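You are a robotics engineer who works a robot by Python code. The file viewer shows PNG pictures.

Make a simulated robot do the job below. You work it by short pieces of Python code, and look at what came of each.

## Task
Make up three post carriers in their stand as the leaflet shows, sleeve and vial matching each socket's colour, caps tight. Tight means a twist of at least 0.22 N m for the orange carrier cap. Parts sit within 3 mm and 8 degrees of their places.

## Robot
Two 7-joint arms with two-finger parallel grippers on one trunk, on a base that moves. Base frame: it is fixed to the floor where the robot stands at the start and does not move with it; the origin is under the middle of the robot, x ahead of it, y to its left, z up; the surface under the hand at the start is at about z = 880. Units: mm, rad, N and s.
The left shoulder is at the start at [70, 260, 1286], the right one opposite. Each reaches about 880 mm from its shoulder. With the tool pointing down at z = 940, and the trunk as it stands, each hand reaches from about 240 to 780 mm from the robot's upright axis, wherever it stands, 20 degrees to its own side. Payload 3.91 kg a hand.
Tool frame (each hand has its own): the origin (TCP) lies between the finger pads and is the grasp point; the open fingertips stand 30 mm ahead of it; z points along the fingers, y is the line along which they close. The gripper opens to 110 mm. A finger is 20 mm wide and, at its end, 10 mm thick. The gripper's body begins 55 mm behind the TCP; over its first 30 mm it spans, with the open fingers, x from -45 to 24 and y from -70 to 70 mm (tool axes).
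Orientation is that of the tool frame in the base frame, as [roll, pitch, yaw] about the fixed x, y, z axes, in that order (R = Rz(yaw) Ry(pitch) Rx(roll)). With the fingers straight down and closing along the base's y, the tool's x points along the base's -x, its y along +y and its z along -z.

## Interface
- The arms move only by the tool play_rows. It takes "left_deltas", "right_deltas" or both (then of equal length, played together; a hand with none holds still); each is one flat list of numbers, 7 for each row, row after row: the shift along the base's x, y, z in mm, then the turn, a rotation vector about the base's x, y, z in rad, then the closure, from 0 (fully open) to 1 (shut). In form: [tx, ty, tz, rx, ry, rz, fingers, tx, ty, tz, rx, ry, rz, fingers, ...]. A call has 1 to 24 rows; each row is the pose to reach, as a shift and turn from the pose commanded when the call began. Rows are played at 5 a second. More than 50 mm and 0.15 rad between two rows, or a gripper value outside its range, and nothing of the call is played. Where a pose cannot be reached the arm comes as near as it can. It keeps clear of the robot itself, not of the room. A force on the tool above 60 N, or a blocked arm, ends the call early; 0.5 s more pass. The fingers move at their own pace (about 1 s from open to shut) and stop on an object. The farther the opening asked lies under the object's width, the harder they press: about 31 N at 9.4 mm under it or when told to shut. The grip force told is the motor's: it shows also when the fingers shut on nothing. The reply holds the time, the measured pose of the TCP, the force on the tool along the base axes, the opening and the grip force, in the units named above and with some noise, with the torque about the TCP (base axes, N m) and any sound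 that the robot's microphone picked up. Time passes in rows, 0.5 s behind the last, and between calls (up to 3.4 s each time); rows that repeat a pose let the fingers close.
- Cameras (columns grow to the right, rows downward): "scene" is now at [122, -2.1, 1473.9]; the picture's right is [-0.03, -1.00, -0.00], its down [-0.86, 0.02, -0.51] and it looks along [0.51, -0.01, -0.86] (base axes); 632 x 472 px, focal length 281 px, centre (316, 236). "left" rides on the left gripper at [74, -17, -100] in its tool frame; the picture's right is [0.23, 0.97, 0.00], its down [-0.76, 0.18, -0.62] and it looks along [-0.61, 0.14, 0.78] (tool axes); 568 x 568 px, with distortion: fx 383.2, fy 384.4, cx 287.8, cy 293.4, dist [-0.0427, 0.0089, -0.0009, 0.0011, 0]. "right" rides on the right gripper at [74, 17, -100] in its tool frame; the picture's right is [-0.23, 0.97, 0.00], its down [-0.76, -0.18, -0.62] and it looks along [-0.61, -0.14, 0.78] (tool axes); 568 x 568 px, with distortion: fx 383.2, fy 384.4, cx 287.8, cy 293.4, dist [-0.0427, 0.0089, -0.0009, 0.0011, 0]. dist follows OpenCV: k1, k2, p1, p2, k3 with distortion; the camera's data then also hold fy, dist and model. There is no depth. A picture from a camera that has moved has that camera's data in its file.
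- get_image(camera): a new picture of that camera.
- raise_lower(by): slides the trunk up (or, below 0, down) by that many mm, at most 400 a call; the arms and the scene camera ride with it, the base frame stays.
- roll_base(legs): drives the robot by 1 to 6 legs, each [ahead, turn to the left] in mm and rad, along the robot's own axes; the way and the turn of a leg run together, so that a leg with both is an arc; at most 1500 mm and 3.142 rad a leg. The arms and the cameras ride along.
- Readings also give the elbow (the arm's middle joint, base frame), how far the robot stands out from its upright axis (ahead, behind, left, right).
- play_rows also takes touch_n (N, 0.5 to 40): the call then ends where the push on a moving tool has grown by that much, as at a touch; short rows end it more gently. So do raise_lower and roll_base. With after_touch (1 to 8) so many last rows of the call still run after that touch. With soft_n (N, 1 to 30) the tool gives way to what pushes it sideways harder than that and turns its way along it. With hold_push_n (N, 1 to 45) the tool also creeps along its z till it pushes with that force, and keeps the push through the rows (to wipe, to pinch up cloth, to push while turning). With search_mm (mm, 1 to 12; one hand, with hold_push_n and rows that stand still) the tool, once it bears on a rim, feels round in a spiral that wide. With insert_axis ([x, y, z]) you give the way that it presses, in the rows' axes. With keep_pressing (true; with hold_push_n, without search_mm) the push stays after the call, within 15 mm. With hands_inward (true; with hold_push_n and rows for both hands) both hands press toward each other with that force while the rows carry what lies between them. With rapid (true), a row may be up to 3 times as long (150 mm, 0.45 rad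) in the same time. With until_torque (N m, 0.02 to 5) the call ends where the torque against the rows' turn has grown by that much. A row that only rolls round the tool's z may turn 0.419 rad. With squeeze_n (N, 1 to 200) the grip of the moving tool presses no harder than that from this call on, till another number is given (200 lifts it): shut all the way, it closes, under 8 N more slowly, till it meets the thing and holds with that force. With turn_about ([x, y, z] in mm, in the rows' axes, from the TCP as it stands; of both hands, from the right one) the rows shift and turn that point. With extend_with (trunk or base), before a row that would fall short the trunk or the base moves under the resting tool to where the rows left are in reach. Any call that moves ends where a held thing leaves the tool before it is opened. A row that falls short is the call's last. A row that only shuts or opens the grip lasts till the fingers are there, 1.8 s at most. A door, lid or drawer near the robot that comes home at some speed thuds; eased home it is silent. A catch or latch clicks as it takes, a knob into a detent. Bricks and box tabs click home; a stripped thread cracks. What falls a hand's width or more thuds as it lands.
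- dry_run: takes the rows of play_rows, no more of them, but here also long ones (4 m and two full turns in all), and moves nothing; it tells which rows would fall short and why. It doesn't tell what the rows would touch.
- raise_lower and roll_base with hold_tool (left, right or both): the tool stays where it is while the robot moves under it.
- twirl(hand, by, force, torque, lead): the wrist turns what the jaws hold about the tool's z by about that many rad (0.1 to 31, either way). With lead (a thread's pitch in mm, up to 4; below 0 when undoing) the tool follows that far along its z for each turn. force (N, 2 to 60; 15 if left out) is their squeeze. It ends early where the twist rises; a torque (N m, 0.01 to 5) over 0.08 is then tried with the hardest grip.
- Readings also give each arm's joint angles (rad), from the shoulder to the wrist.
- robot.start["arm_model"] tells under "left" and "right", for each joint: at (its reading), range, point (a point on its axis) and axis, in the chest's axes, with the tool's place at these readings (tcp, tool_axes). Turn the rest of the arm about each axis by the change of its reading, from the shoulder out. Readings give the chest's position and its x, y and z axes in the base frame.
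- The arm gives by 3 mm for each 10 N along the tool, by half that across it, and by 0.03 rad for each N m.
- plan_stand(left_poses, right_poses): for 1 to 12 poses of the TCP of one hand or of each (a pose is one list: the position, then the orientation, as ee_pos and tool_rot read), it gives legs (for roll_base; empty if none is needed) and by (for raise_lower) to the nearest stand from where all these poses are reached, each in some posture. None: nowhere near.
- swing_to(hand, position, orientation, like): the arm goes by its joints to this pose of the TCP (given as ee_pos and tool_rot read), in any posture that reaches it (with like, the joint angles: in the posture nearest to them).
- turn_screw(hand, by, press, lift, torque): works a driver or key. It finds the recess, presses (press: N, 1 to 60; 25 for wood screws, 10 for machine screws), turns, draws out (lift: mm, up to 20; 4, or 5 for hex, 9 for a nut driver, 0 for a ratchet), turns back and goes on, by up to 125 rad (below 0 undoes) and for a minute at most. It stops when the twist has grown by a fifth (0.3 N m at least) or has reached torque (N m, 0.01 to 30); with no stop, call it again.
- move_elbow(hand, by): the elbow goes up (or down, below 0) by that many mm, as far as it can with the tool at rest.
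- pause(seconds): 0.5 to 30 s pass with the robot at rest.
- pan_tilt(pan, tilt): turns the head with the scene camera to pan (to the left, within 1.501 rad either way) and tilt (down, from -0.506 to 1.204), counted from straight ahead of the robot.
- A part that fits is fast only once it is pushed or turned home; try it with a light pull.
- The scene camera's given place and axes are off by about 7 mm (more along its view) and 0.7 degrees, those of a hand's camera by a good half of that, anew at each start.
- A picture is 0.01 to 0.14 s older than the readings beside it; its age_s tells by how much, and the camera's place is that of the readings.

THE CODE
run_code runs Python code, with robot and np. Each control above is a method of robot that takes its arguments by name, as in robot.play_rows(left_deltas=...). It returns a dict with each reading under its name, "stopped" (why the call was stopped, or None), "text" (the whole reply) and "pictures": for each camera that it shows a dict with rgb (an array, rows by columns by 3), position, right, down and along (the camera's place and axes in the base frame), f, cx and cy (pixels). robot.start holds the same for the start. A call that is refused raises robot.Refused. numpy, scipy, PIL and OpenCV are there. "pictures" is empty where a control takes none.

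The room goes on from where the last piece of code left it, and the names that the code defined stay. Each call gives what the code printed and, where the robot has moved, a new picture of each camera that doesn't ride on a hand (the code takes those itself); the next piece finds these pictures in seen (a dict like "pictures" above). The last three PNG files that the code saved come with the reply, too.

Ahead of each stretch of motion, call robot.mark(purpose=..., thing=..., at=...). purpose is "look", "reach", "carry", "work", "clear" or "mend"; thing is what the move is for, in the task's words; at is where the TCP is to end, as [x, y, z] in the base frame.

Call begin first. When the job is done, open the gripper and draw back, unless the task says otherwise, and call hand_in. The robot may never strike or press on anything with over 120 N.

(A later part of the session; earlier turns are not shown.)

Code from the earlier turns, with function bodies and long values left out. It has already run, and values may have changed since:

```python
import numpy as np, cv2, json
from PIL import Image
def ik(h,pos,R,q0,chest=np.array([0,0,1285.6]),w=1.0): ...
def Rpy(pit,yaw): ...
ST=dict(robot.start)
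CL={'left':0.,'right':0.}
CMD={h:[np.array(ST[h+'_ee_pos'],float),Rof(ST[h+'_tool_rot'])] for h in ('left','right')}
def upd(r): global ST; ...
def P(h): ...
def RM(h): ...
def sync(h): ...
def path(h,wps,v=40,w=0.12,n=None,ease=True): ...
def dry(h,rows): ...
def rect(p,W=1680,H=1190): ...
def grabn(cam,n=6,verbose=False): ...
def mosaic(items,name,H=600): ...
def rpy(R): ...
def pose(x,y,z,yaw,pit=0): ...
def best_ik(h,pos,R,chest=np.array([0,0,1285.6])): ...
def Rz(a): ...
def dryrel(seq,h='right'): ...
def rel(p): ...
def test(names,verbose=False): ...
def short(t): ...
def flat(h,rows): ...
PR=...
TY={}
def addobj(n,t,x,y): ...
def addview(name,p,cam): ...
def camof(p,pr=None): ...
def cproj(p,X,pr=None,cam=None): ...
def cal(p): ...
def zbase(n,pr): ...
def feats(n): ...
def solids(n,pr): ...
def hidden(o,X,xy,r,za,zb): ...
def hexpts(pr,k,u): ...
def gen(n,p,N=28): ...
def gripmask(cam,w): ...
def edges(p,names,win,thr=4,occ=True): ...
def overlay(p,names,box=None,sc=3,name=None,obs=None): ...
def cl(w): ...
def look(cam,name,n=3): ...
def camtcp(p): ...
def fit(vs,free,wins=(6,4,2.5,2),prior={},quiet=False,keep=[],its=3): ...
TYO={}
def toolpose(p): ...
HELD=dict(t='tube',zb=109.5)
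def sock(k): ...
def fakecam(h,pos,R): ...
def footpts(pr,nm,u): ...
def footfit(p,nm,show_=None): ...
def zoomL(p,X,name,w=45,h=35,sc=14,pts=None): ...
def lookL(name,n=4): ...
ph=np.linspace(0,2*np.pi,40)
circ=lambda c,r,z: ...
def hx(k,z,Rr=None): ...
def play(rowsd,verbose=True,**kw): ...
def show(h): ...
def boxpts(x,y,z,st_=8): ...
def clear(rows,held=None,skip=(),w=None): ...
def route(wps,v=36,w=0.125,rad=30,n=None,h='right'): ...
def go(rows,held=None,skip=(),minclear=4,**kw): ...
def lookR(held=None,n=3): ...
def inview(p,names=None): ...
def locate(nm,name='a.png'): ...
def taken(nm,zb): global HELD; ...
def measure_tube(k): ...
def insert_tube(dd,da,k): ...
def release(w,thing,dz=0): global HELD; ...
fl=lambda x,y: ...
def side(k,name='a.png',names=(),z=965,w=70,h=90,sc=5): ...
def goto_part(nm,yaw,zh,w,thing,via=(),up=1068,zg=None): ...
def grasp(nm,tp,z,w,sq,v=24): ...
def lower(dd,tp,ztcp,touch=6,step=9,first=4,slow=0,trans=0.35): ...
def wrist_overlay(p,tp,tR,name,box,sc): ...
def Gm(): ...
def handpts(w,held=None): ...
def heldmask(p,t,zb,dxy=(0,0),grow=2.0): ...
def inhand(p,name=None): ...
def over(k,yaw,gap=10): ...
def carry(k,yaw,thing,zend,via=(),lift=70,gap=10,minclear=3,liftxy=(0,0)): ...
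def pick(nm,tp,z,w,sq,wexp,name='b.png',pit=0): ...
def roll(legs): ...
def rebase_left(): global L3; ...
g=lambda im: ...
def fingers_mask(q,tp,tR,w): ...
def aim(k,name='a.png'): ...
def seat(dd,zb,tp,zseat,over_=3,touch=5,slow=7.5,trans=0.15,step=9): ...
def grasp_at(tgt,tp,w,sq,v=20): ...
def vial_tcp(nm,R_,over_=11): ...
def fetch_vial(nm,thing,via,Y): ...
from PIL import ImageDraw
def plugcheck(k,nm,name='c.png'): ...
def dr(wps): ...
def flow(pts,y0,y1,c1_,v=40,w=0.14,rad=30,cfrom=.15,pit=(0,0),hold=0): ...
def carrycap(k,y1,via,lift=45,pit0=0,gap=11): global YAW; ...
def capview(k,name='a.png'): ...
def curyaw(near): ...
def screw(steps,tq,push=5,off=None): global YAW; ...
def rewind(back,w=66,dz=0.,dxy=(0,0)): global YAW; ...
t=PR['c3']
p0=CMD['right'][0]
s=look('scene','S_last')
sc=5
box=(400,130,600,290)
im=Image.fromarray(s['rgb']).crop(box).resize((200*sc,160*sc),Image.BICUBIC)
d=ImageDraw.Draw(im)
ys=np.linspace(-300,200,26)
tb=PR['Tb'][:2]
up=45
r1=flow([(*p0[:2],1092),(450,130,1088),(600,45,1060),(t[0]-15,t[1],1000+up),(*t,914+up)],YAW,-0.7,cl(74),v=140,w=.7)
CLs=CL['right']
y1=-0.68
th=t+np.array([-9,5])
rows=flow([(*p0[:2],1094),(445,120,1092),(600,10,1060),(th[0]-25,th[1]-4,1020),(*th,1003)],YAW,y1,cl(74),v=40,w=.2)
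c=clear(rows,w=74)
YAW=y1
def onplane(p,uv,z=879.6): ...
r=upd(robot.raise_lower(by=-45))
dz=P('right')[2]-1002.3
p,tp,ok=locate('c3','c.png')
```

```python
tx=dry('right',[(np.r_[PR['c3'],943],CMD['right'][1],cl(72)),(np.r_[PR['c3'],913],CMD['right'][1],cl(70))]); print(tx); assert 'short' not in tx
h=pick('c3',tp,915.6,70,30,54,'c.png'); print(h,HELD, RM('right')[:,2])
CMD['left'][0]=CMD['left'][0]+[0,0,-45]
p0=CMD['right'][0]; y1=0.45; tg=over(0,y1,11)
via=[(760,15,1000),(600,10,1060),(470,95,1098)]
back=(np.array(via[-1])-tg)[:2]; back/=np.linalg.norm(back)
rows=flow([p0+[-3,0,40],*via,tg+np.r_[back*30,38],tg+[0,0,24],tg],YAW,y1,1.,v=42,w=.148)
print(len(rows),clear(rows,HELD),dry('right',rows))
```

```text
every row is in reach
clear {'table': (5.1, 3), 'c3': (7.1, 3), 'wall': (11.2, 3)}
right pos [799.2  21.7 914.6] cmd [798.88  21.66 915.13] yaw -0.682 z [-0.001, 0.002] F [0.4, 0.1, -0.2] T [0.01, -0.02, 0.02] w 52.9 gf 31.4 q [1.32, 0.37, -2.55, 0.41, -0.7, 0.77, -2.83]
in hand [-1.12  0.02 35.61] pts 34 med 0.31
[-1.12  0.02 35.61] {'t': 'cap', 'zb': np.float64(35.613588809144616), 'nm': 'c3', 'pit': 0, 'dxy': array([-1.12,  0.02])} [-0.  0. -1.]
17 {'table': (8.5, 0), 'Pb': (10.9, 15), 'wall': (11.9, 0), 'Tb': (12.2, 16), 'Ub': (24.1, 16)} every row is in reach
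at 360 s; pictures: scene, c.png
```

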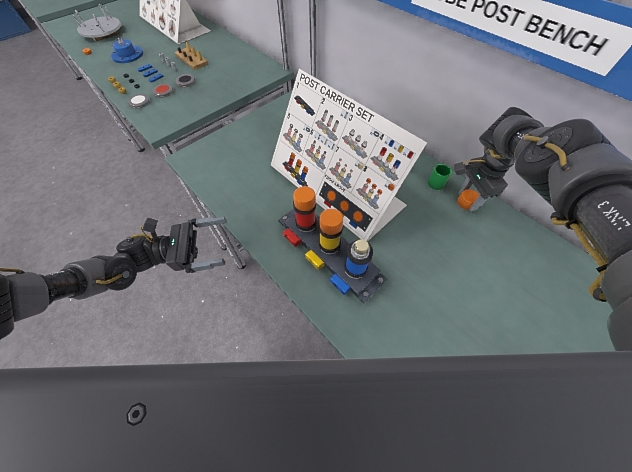

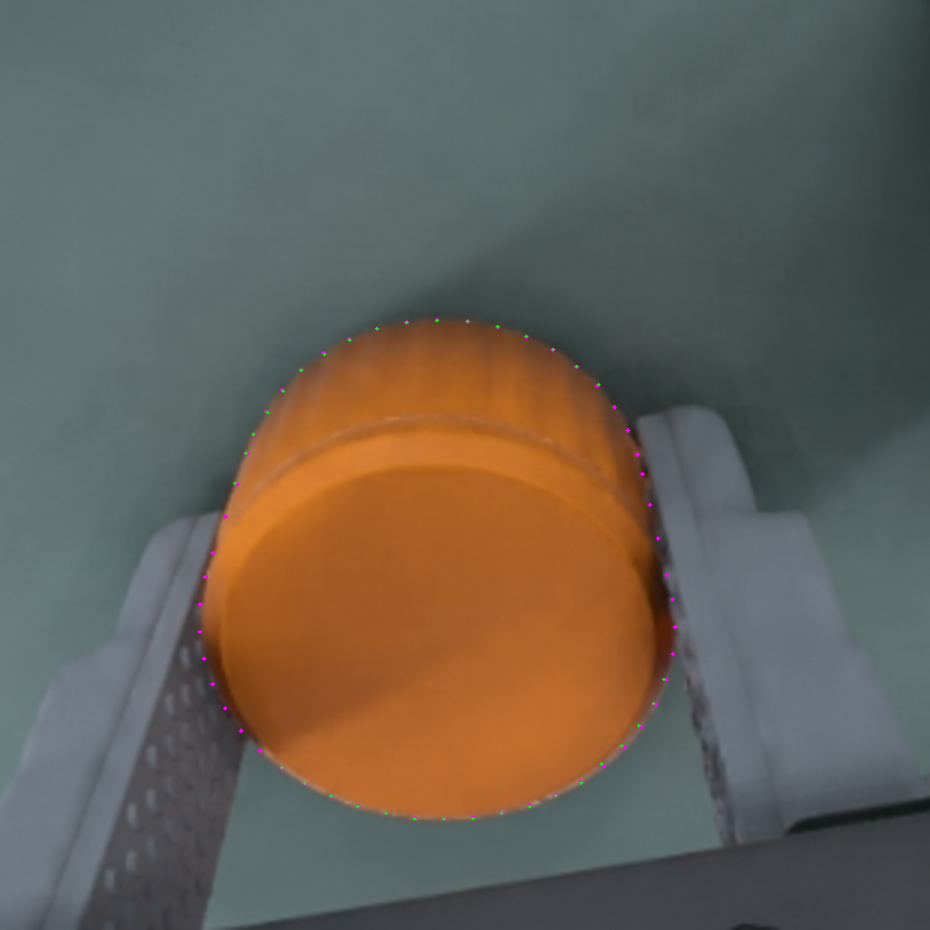

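```python
rebase_left()
y1=0.3; tg=over(0,y1,11)
rows=flow([p0+[-3,0,40],*via,tg+np.r_[back*30,38],tg+[0,0,24],tg],YAW,y1,1.,v=40,w=.148)
robot.mark(purpose='carry',thing='orange cap',at=[399,174,1043])
go(rows,HELD); YAW=y1
dd,zb,tp=aim(0)
```

```text
v_L149 [-0.33  0.55 -0.54 -0.67 -0.7   0.23] +- [0.49 0.44 0.65 1.08 1.11 1.1 ]
Lb [399.16 173.   911.68] +- [0.43 0.55 0.31]
Ly [416.37 266.6  911.47] +- [0.45 0.5  0.28]
Lr [432.96 360.73 911.61] +- [0.49 0.44 0.29]
Sb [398.99 172.97 925.25] +- [0.39 0.52 0.29]
Sy [416.75 267.77 925.3 ] +- [0.41 0.47 0.27]
n 288 median 0.21 inl 0.97
17 rows; clear {'table': (8.5, 0), 'Pb': (10.9, 16), 'wall': (11.9, 0), 'Tb': (12.2, 16), 'Ub': (24.1, 16)} | every row is in reach
right pos [ 396.   173.9 1061.5] cmd [ 397.98  173.48 1059.71] yaw 0.301 z [-0.0, -0.002] F [-0.1, -0.2, 0.2] T [-0.01, -0.02, -0.02] w 52.9 gf 30.5 q [1.73, 0.22, -2.04, 2.06, -1.12, -0.06, -2.56]
in hand [-0.91  0.26 35.67] pts 33 med 0.4
tube [399.16 173.59 890.3 ] | part [ 396.57  172.95 1025.09] (hand camera alone [ 396.85  172.95 1024.82] ) | shift [2.59 0.65] cmd-tool [ 2.01  0.91 -0.78] tilt [ 0.4 -3. ]
at 364 s; pictures: scene, b.png, a.png
```

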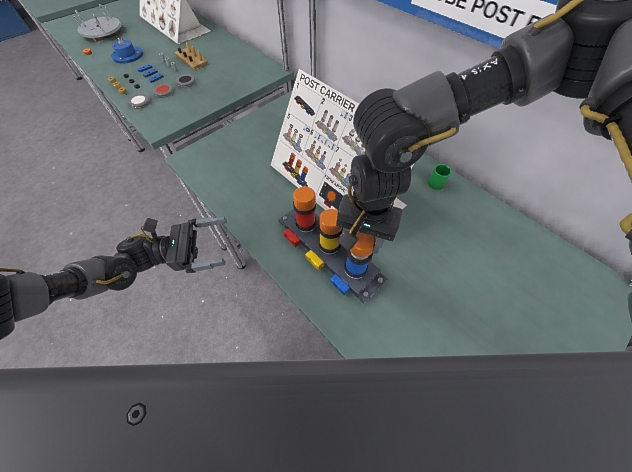

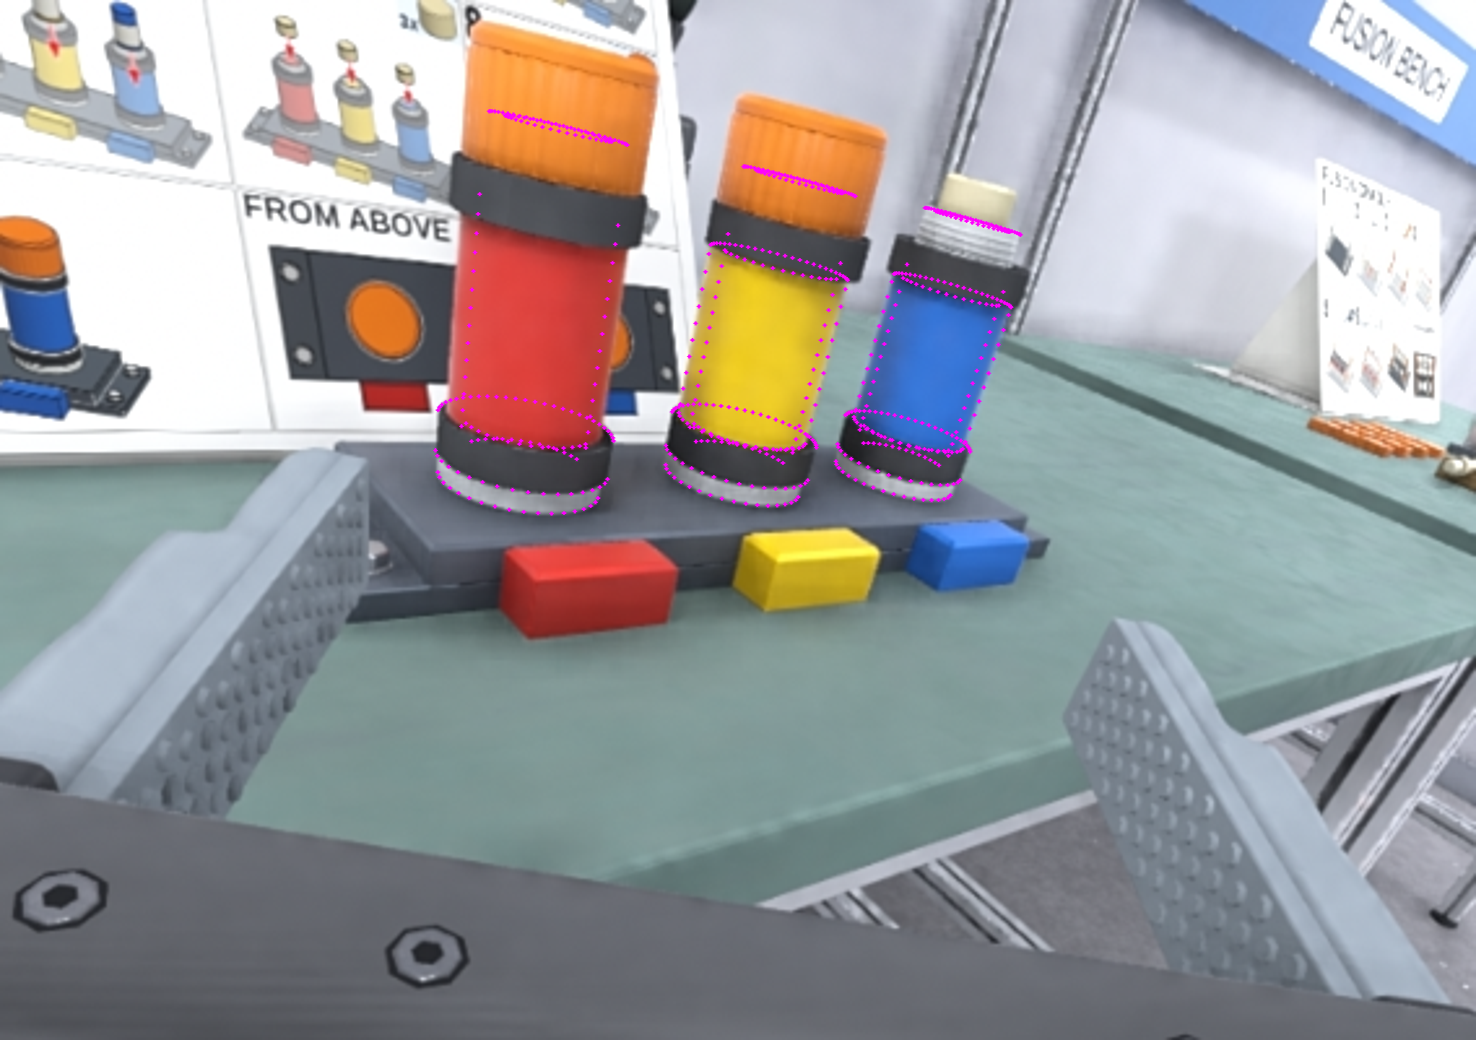

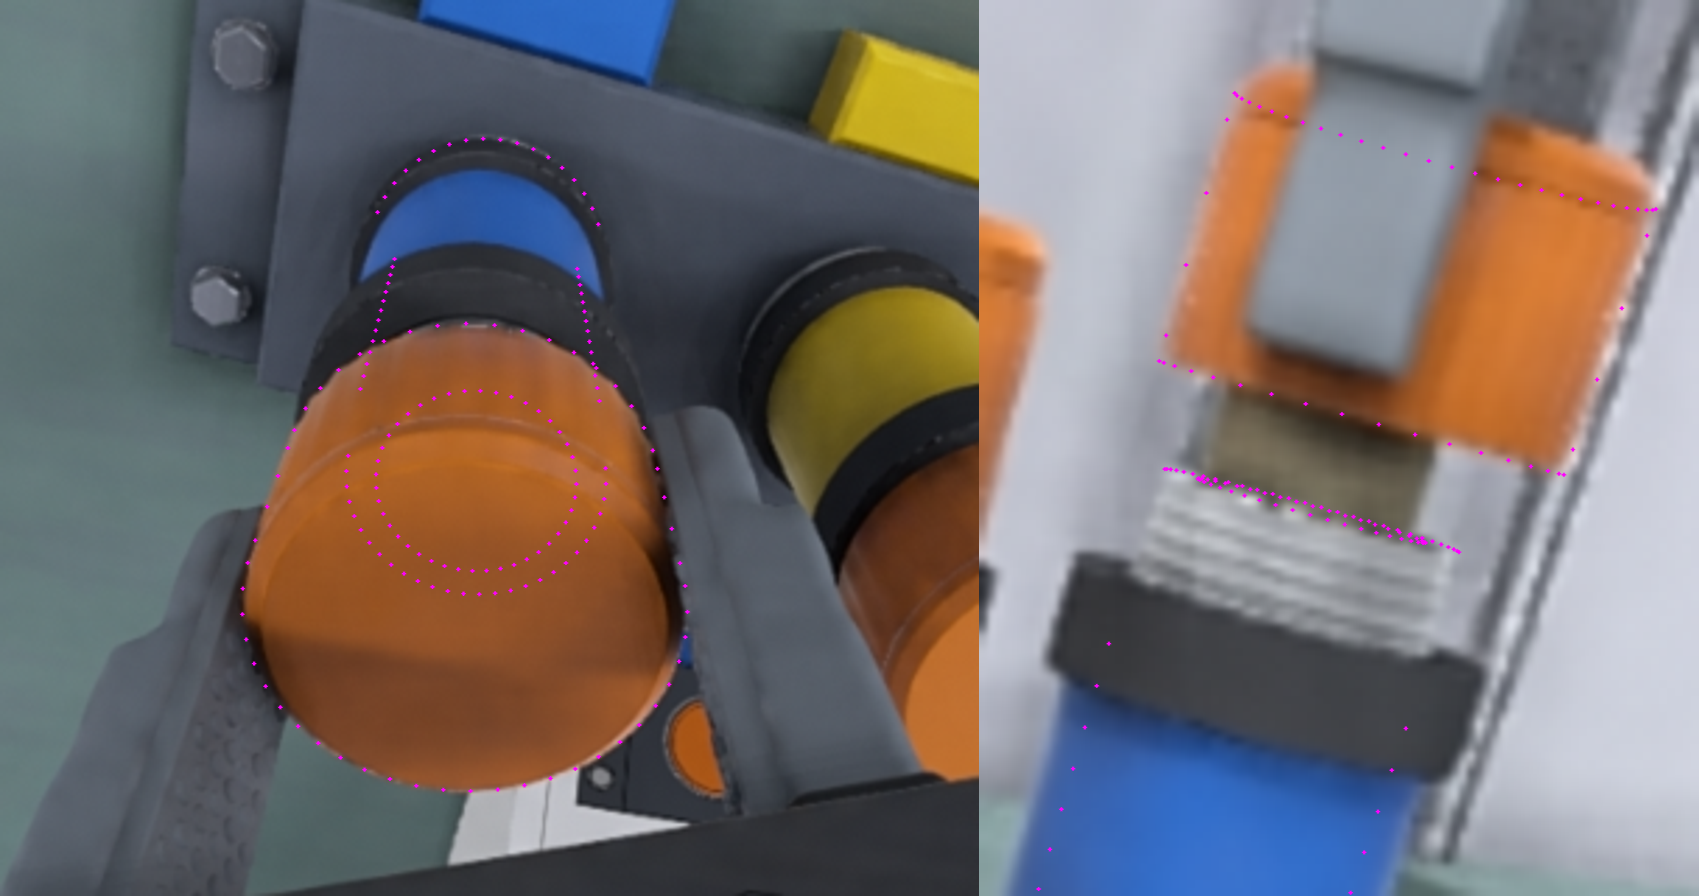

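```python
r=lower(dd,tp,1038.5,touch=5,trans=0.3,step=4.5,first=4,slow=7.5)
zb_=P('right')[2]-HELD['zb']; print('cap bottom',zb_); assert r['stopped'] and zb_<1010.5
p,q=capview(0,'b.png')
robot.mark(purpose='work',thing='orange cap',at=[399,174,1037])
r=screw([.12,.25]+[.348]*12+[.25,.1],0.15,off=np.array([-0.9,0]))
p,q=capview(0)
```

```text
>> stopped in row 7 (right hand): the force on the tool changed by as much as was asked; the commanded pose now lies on the row's line, as far along as the tool got
right pos [ 399.4  174.7 1041.8] cmd [ 398.56  173.21 1041.75] yaw 0.301 z [-0.0, -0.003] F [0.3, -0.1, 0.2] T [-0.01, 0.01, -0.04] w 52.9 gf 30.8 q [1.71, 0.22, -2.07, 2.04, -1.09, -0.08, -2.58]
cap bottom 1006.1337645652528
>> 
turned 4.899 of 4.896, dz -1.20, yaw -4.596
right pos [ 399.1  174.3 1040.6] cmd [ 399.52  172.58 1040.6 ] yaw 1.685 z [0.001, -0.003] F [1.0, 0.8, 3.5] T [-0.04, 0.02, 0.01] w 52.9 gf 31.2 q [1.47, 0.3, -1.72, 2.01, -1.46, -0.16, 2.26]
at 370 s; pictures: scene, b.png, a.png
```

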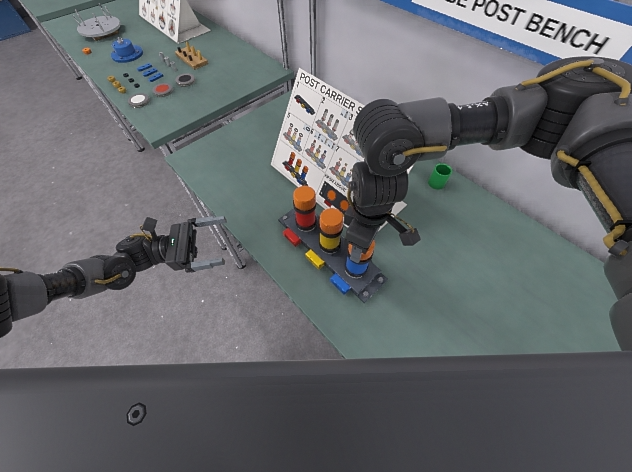

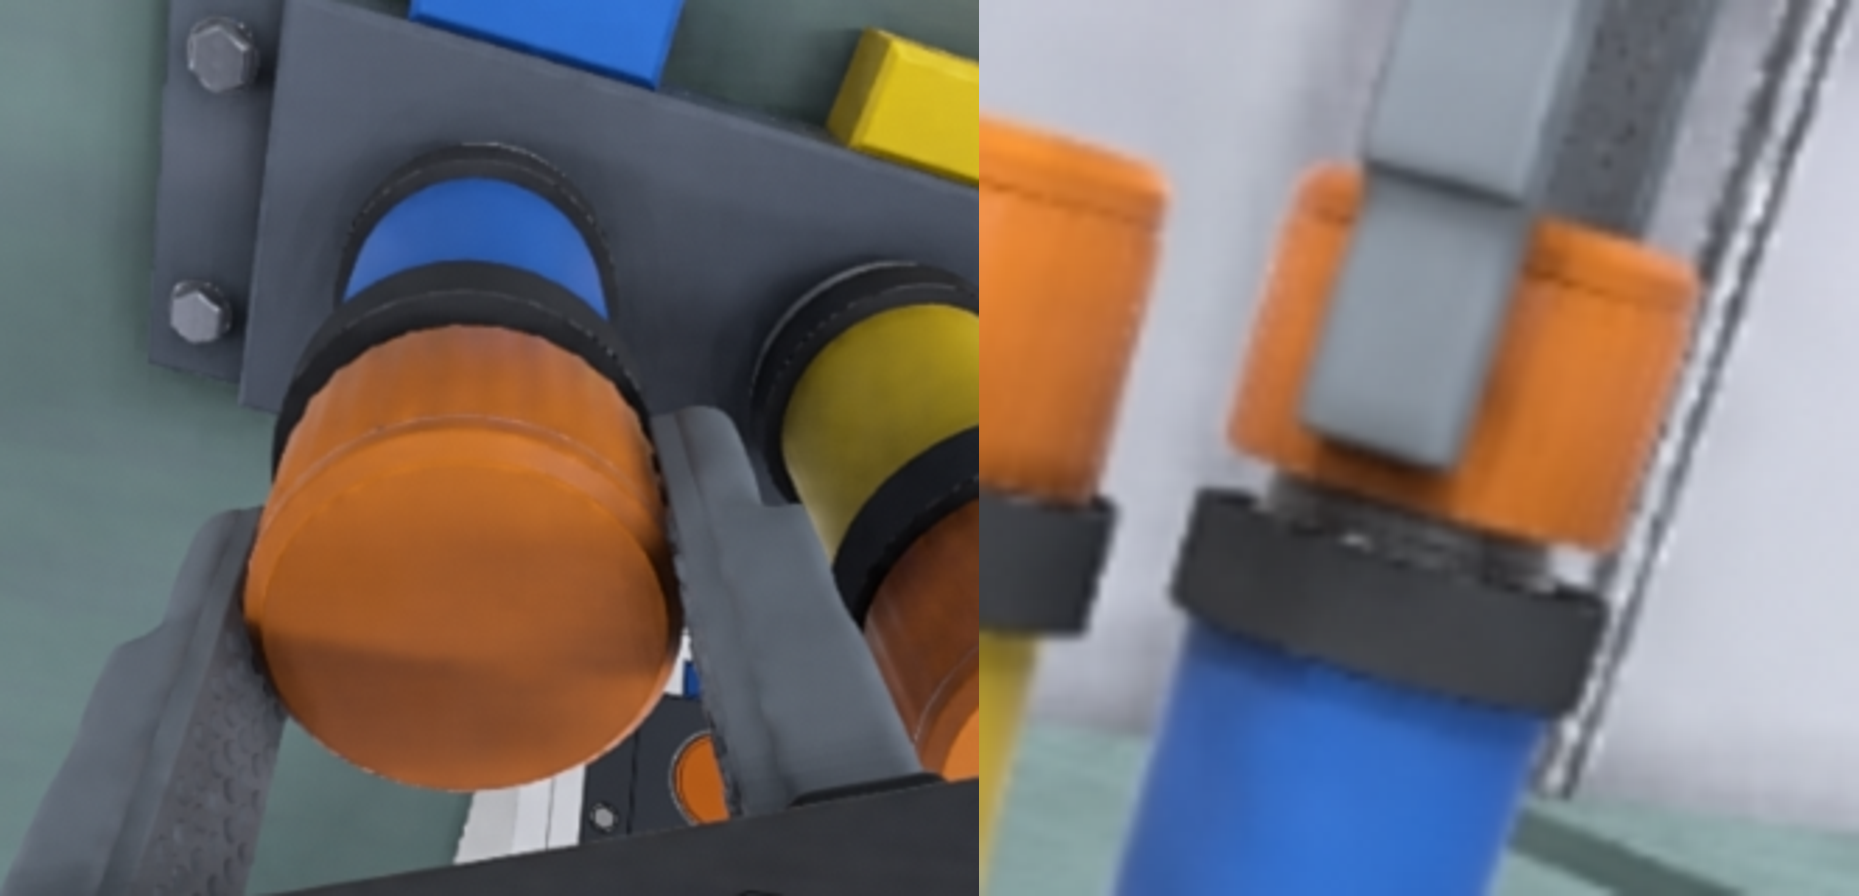

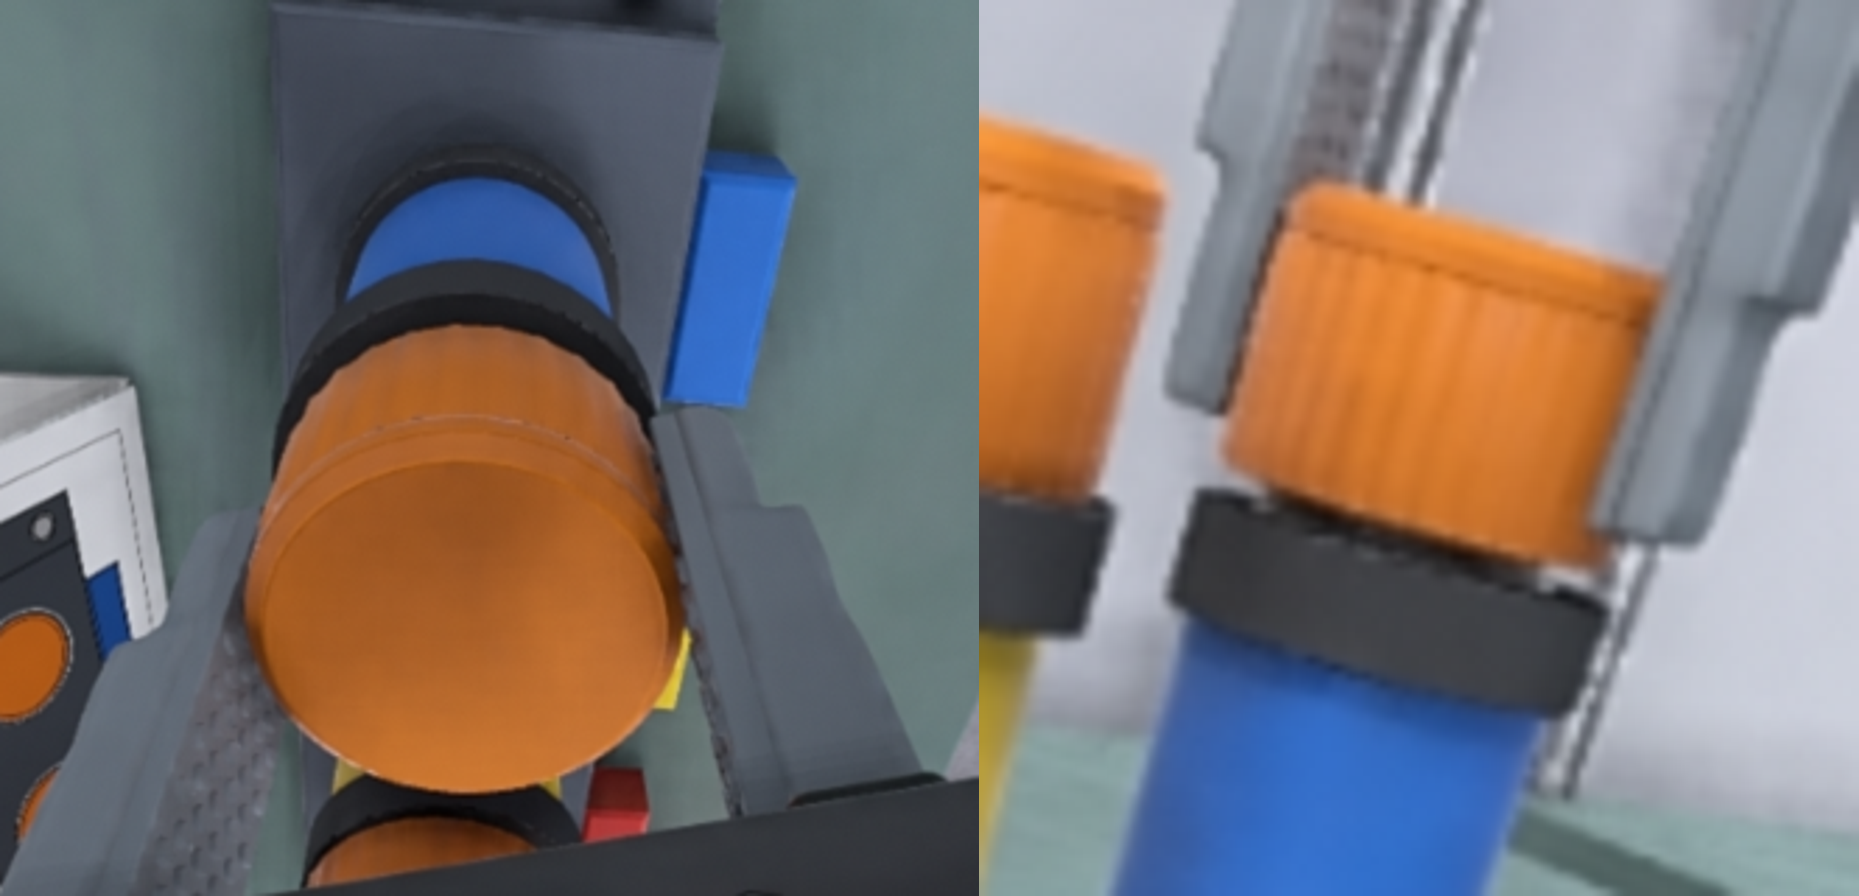

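```python
o=(CMD['right'][1]@np.r_[-0.9,0,0])[:2]+np.array([0.2,0.2])
rewind(4.5,dz=0.5,dxy=o)
r=screw([.12,.25]+[.378]*10+[.25,.1],0.15)
p,q=capview(0)
```

```text
right pos [ 399.7  175.1 1038.7] cmd [ 399.62  173.68 1038.7 ] yaw -0.093 z [0.004, -0.003] F [0.9, -0.8, 1.3] T [0.03, -0.01, 0.02] w 52.7 gf 31.0 q [1.76, 0.18, -2.16, 2.04, -1.0, -0.07, -2.17]
>> 
turned 4.504 of 4.500, dz -1.70, yaw -4.596
right pos [ 400.   174.3 1037. ] cmd [ 399.62  173.68 1037.  ] yaw 1.687 z [0.007, -0.001] F [-0.1, -1.6, 3.4] T [-0.04, 0.03, 0.04] w 52.7 gf 30.8 q [1.51, 0.28, -1.79, 2.01, -1.38, -0.16, 2.26]
at 377 s; pictures: scene, a.png
```

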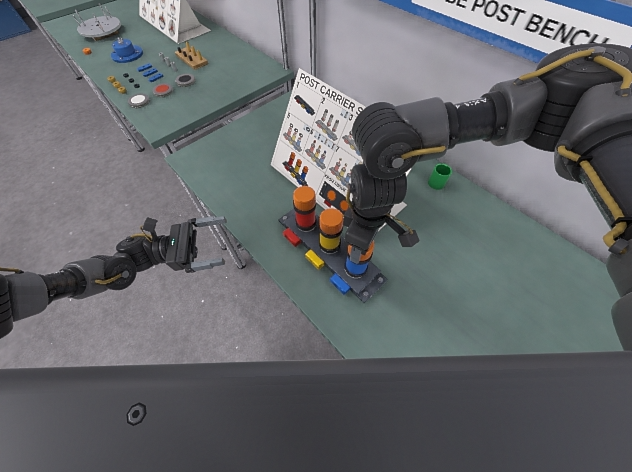

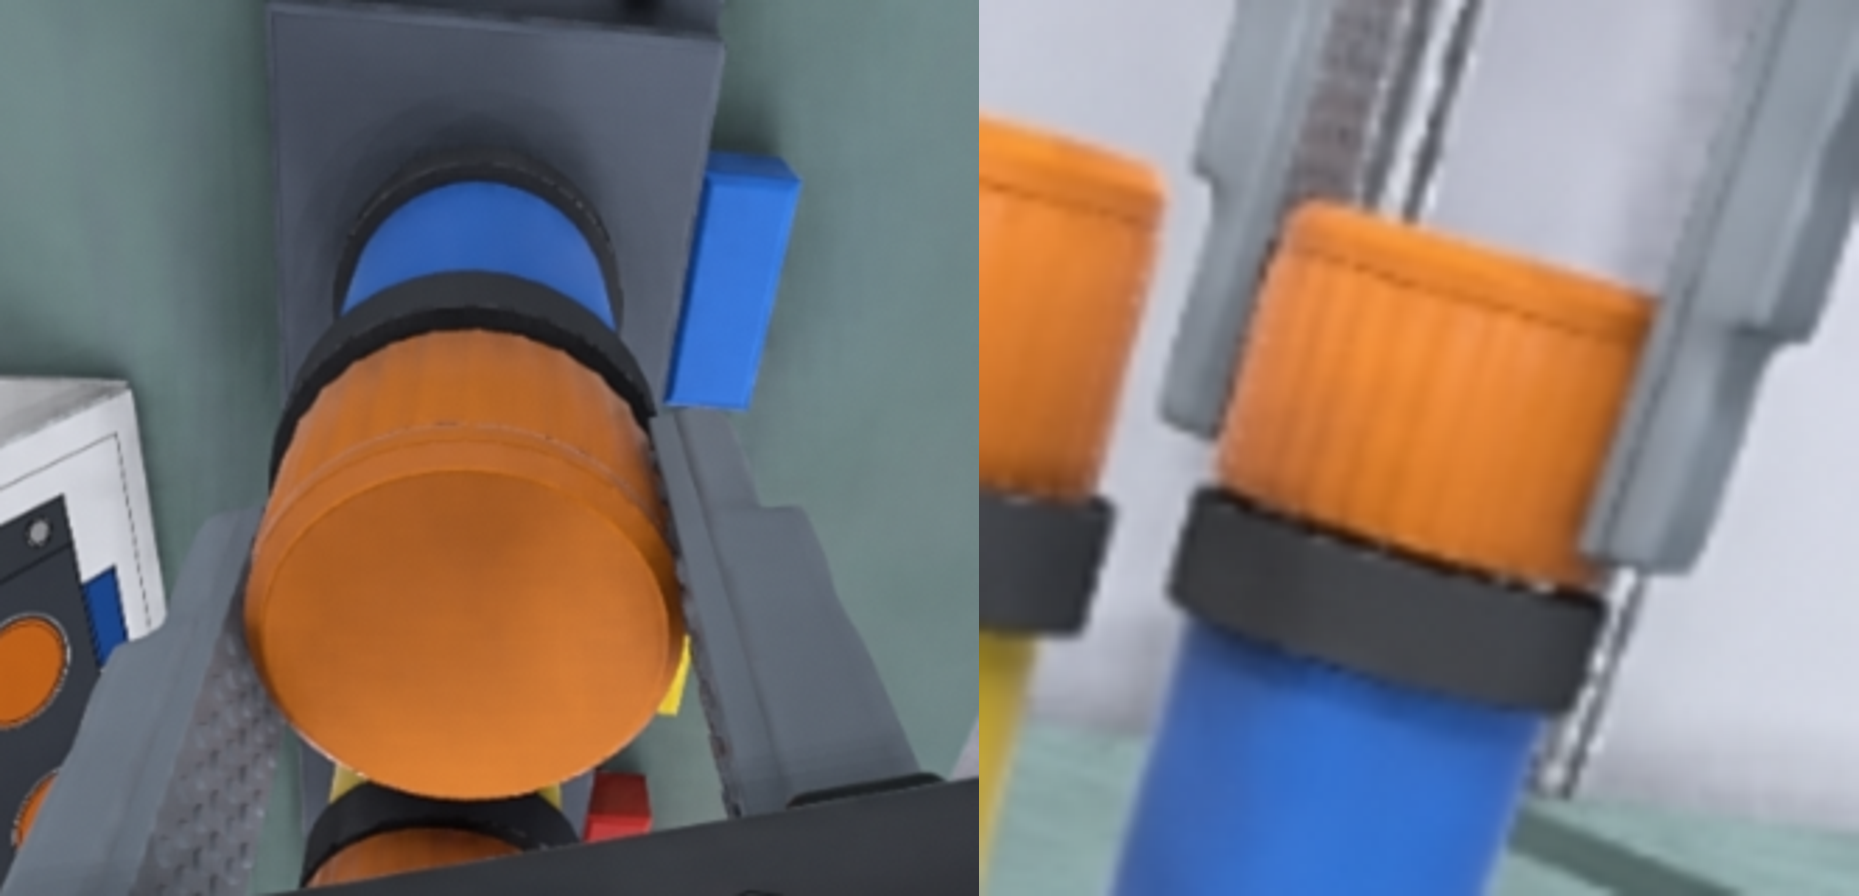

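```python
rewind(3.68,dz=1.2,dxy=np.array([0,-0.5]))
r=screw([.12,.25]+[.38]*5+[.33,.24,.16,.09,.06]+[.033]*12,0.40)
p,q=capview(0)
```

```text
right pos [ 400.   174.3 1037.1] cmd [ 399.62  173.18 1037.1 ] yaw -0.915 z [-0.001, -0.005] F [0.6, -0.6, -0.1] T [-0.03, 0.02, -0.02] w 53.0 gf 31.0 q [1.73, 0.2, -2.11, 2.04, -1.04, -0.08, -1.37]
>> stopped in row 18 (right hand): the torque grew by the amount asked; the commanded pose is now the measured one
turned 3.312 of 3.546, dz -1.80, yaw -4.228
right pos [ 400.5  174.7 1035.3] cmd [ 400.5  174.7 1035.3] yaw 2.057 z [0.007, -0.002] F [0.0, -0.5, 0.4] T [0.02, -0.05, 0.03] w 53.0 gf 30.9 q [1.55, 0.28, -1.84, 2.01, -1.34, -0.14, 1.9]
at 385 s; pictures: scene, a.png
```

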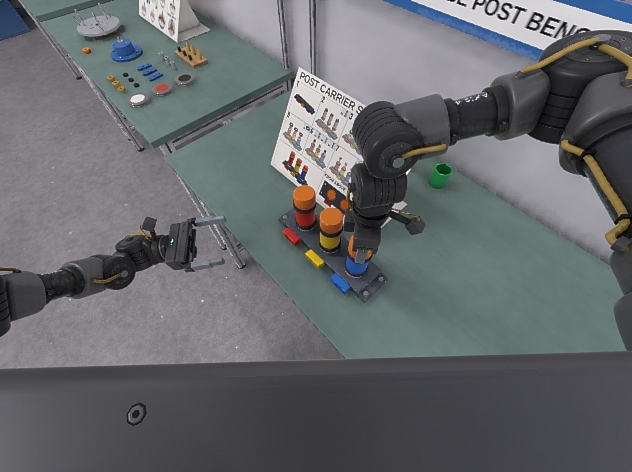

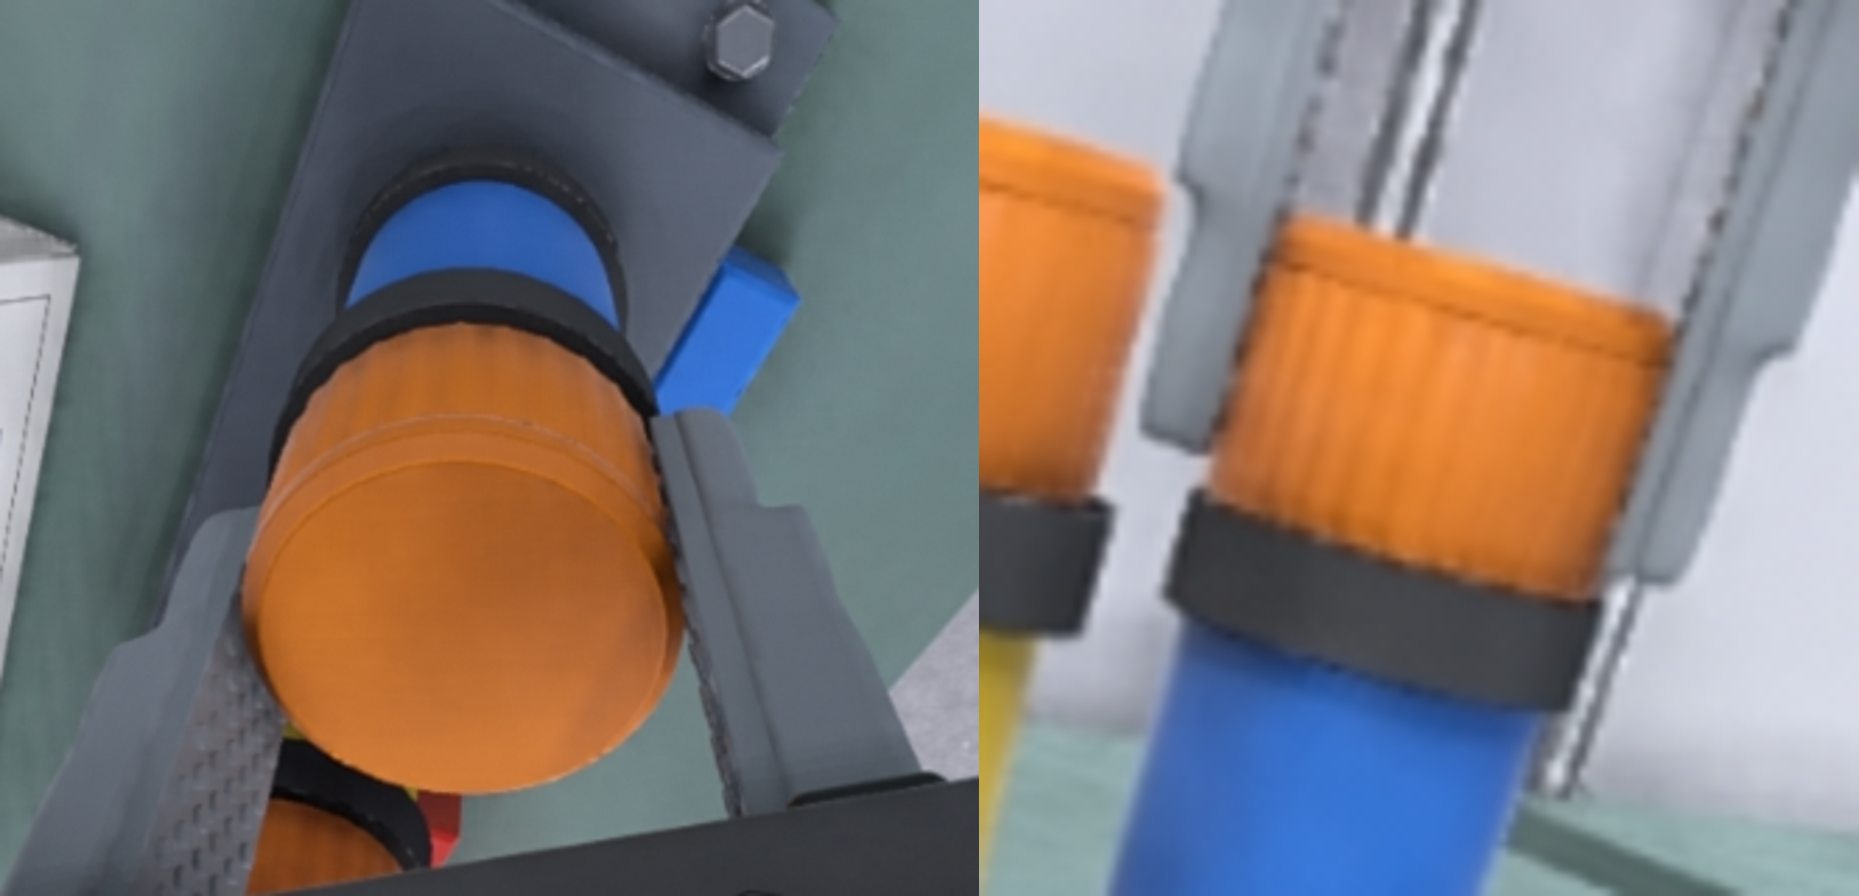

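```python
TYO['Pb']=TY.pop('Pb'); TY['Cb']='cap'; PR['Cb']=np.r_[PR['Tb'][:2],1000.8]
release(74,'orange cap')
p0=CMD['right'][0]; robot.mark(purpose='clear',thing='post carriers',at=[490,20,1110])
rows=flow([(*p0[:2],1098),(490,20,1110)],YAW,YAW,0.,v=40,cfrom=.3)
go(rows)
q=lookL('Lfinal',8); q['objs']=list(TY)
names=[n for n in TY if len(PR[n])==3]
fit([(q,names)],['v_'+q['name']],wins=(3,2),quiet=True)
st=[(n,[2]) for n in names if TY[n]!='tube']
fit([(q,names)],['v_'+q['name']]+st,wins=(3,2),prior={n:2. for n,_ in st},quiet=True)
for n in sorted(names): print(n,PR[n])
overlay(q,[],(130,0,440,260),4.5,'a.png')
s=look('scene','Sfinal'); overlay(s,['slg'],(230,50,530,330),4,'b.png')
```

```text
9 rows; clear {'Cb': (7.7, 0), 'Tb': (14.2, 0), 'Ub': (15.1, 0)} | every row is in reach
right pos [ 492.9   19.9 1111.7] cmd [ 490.   20. 1110.] yaw 2.058 z [0.001, 0.002] F [0.2, 0.1, 0.5] T [-0.01, 0.01, 0.0] w 110.0 gf 0.1 q [1.86, 0.78, -2.02, 2.32, -1.26, -0.01, 1.66]
Cb [ 399.16  173.59 1001.38]
Cr [ 434.55  360.62 1001.5 ]
Cy [ 417.29  267.33 1001.39]
Lb [399.21 173.05 911.73]
Lr [433.01 360.61 911.59]
Ly [416.51 266.92 911.49]
Sb [398.91 172.89 925.3 ]
Sr [433.45 361.17 925.27]
Sy [416.52 267.9  925.31]
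Tb [399.16 173.59 890.3 ]
Tr [433.57 360.95 890.3 ]
Ty [416.2  267.39 890.3 ]
Ub [399.31 172.66 987.65]
Ur [433.37 361.41 987.43]
Uy [416.   266.73 987.51]
at 388 s; pictures: scene, a.png, b.png
```

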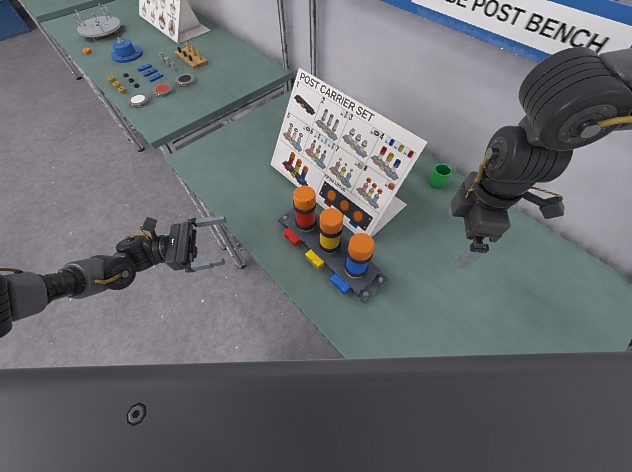

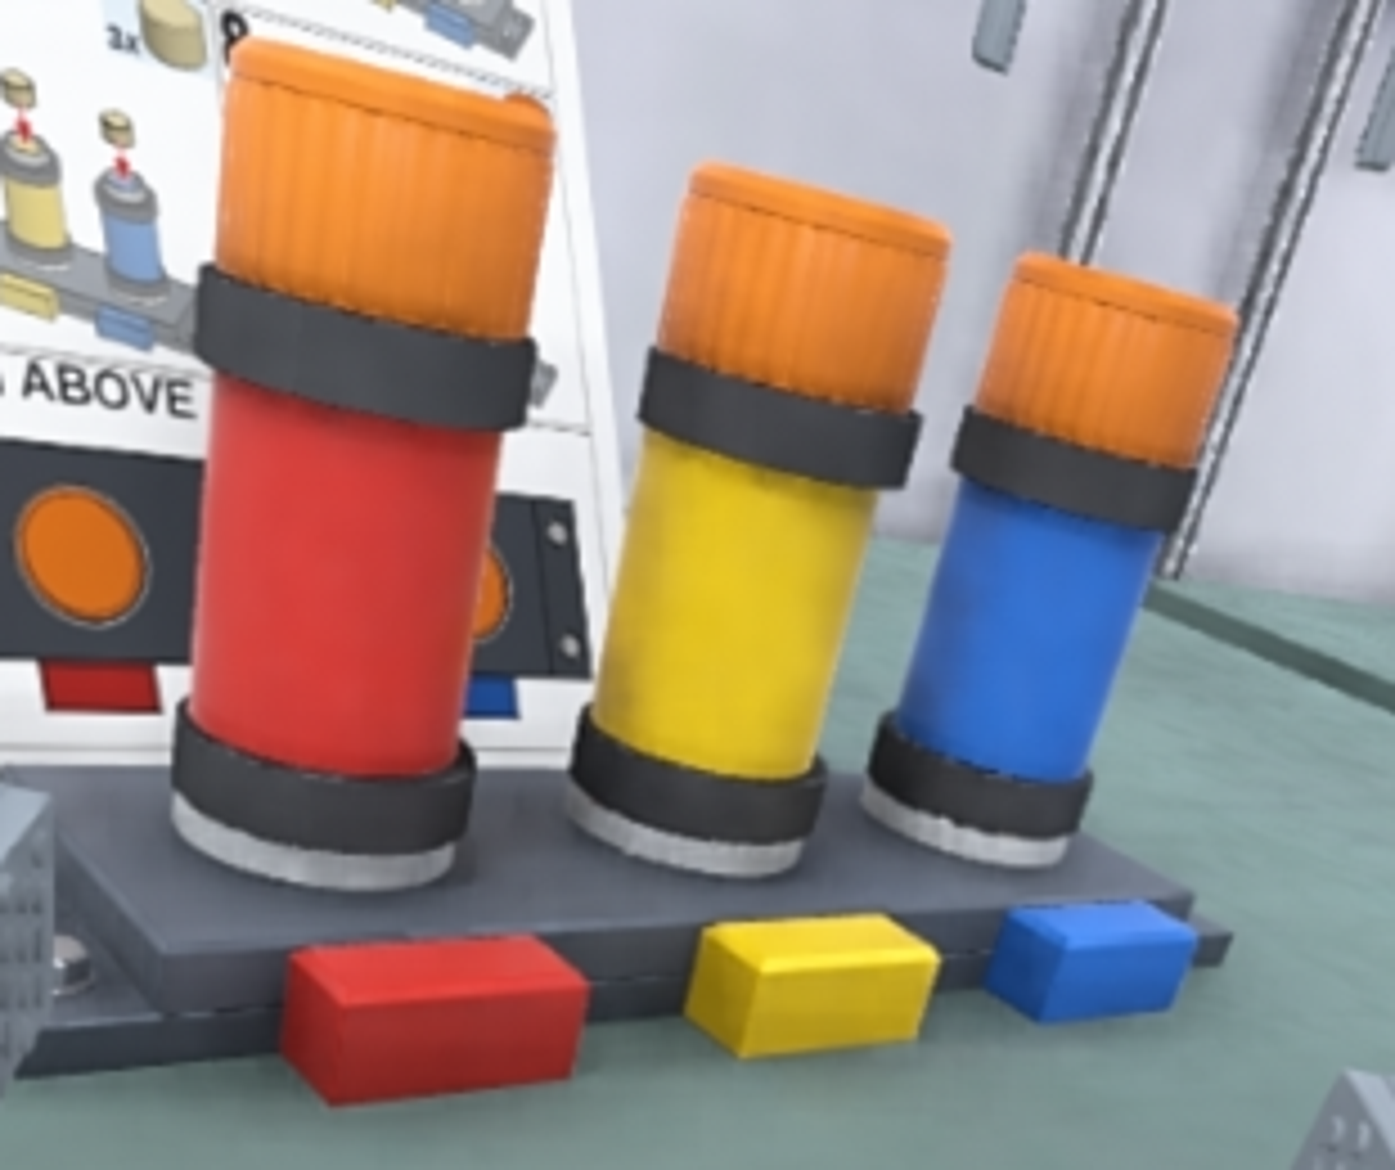

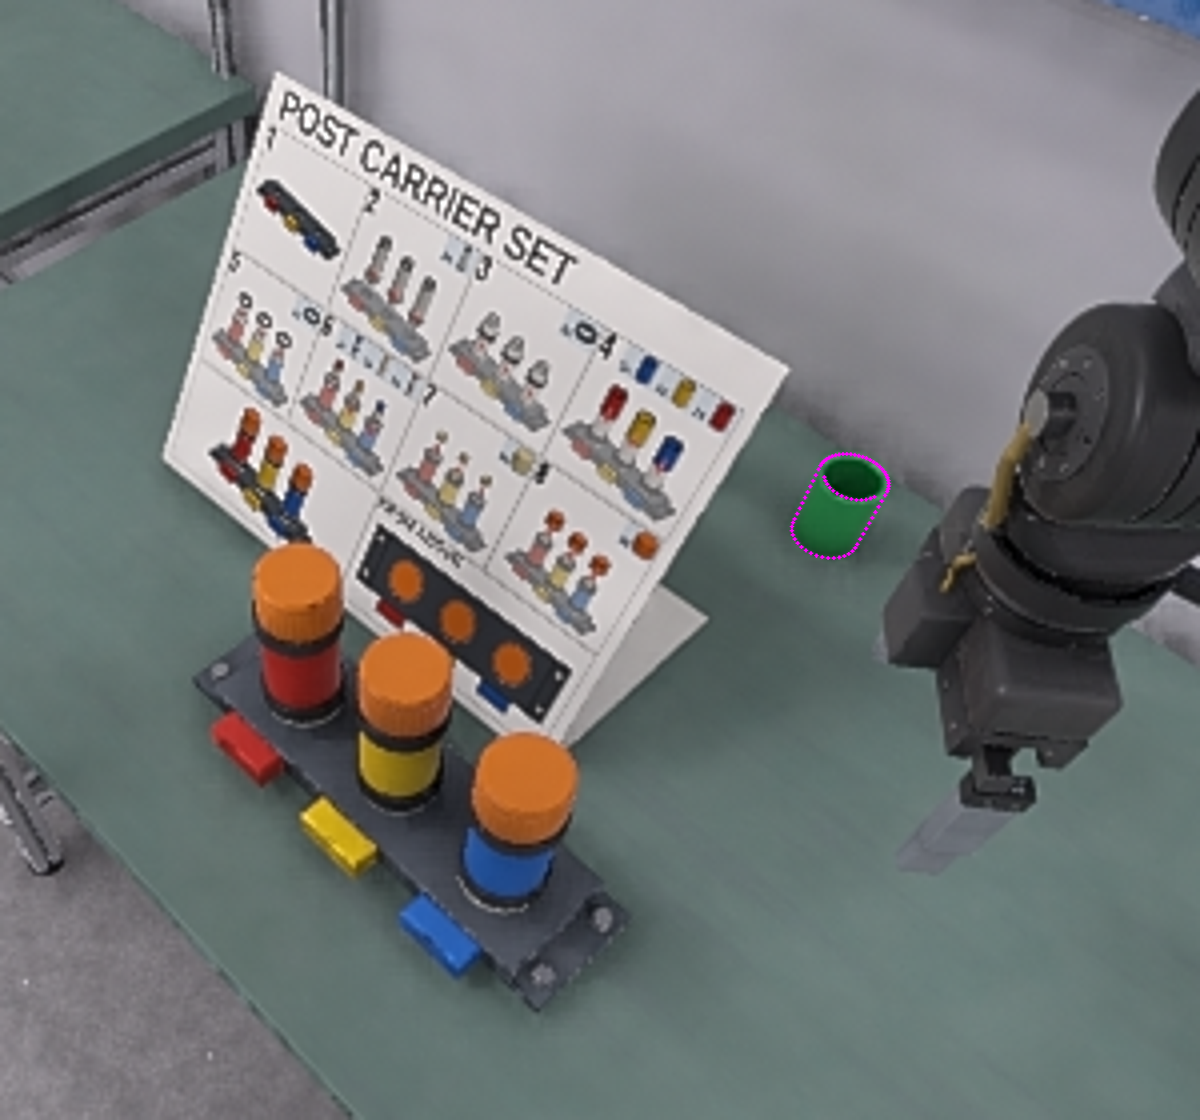

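Request:
hand_in()

```text
Handed in.
```

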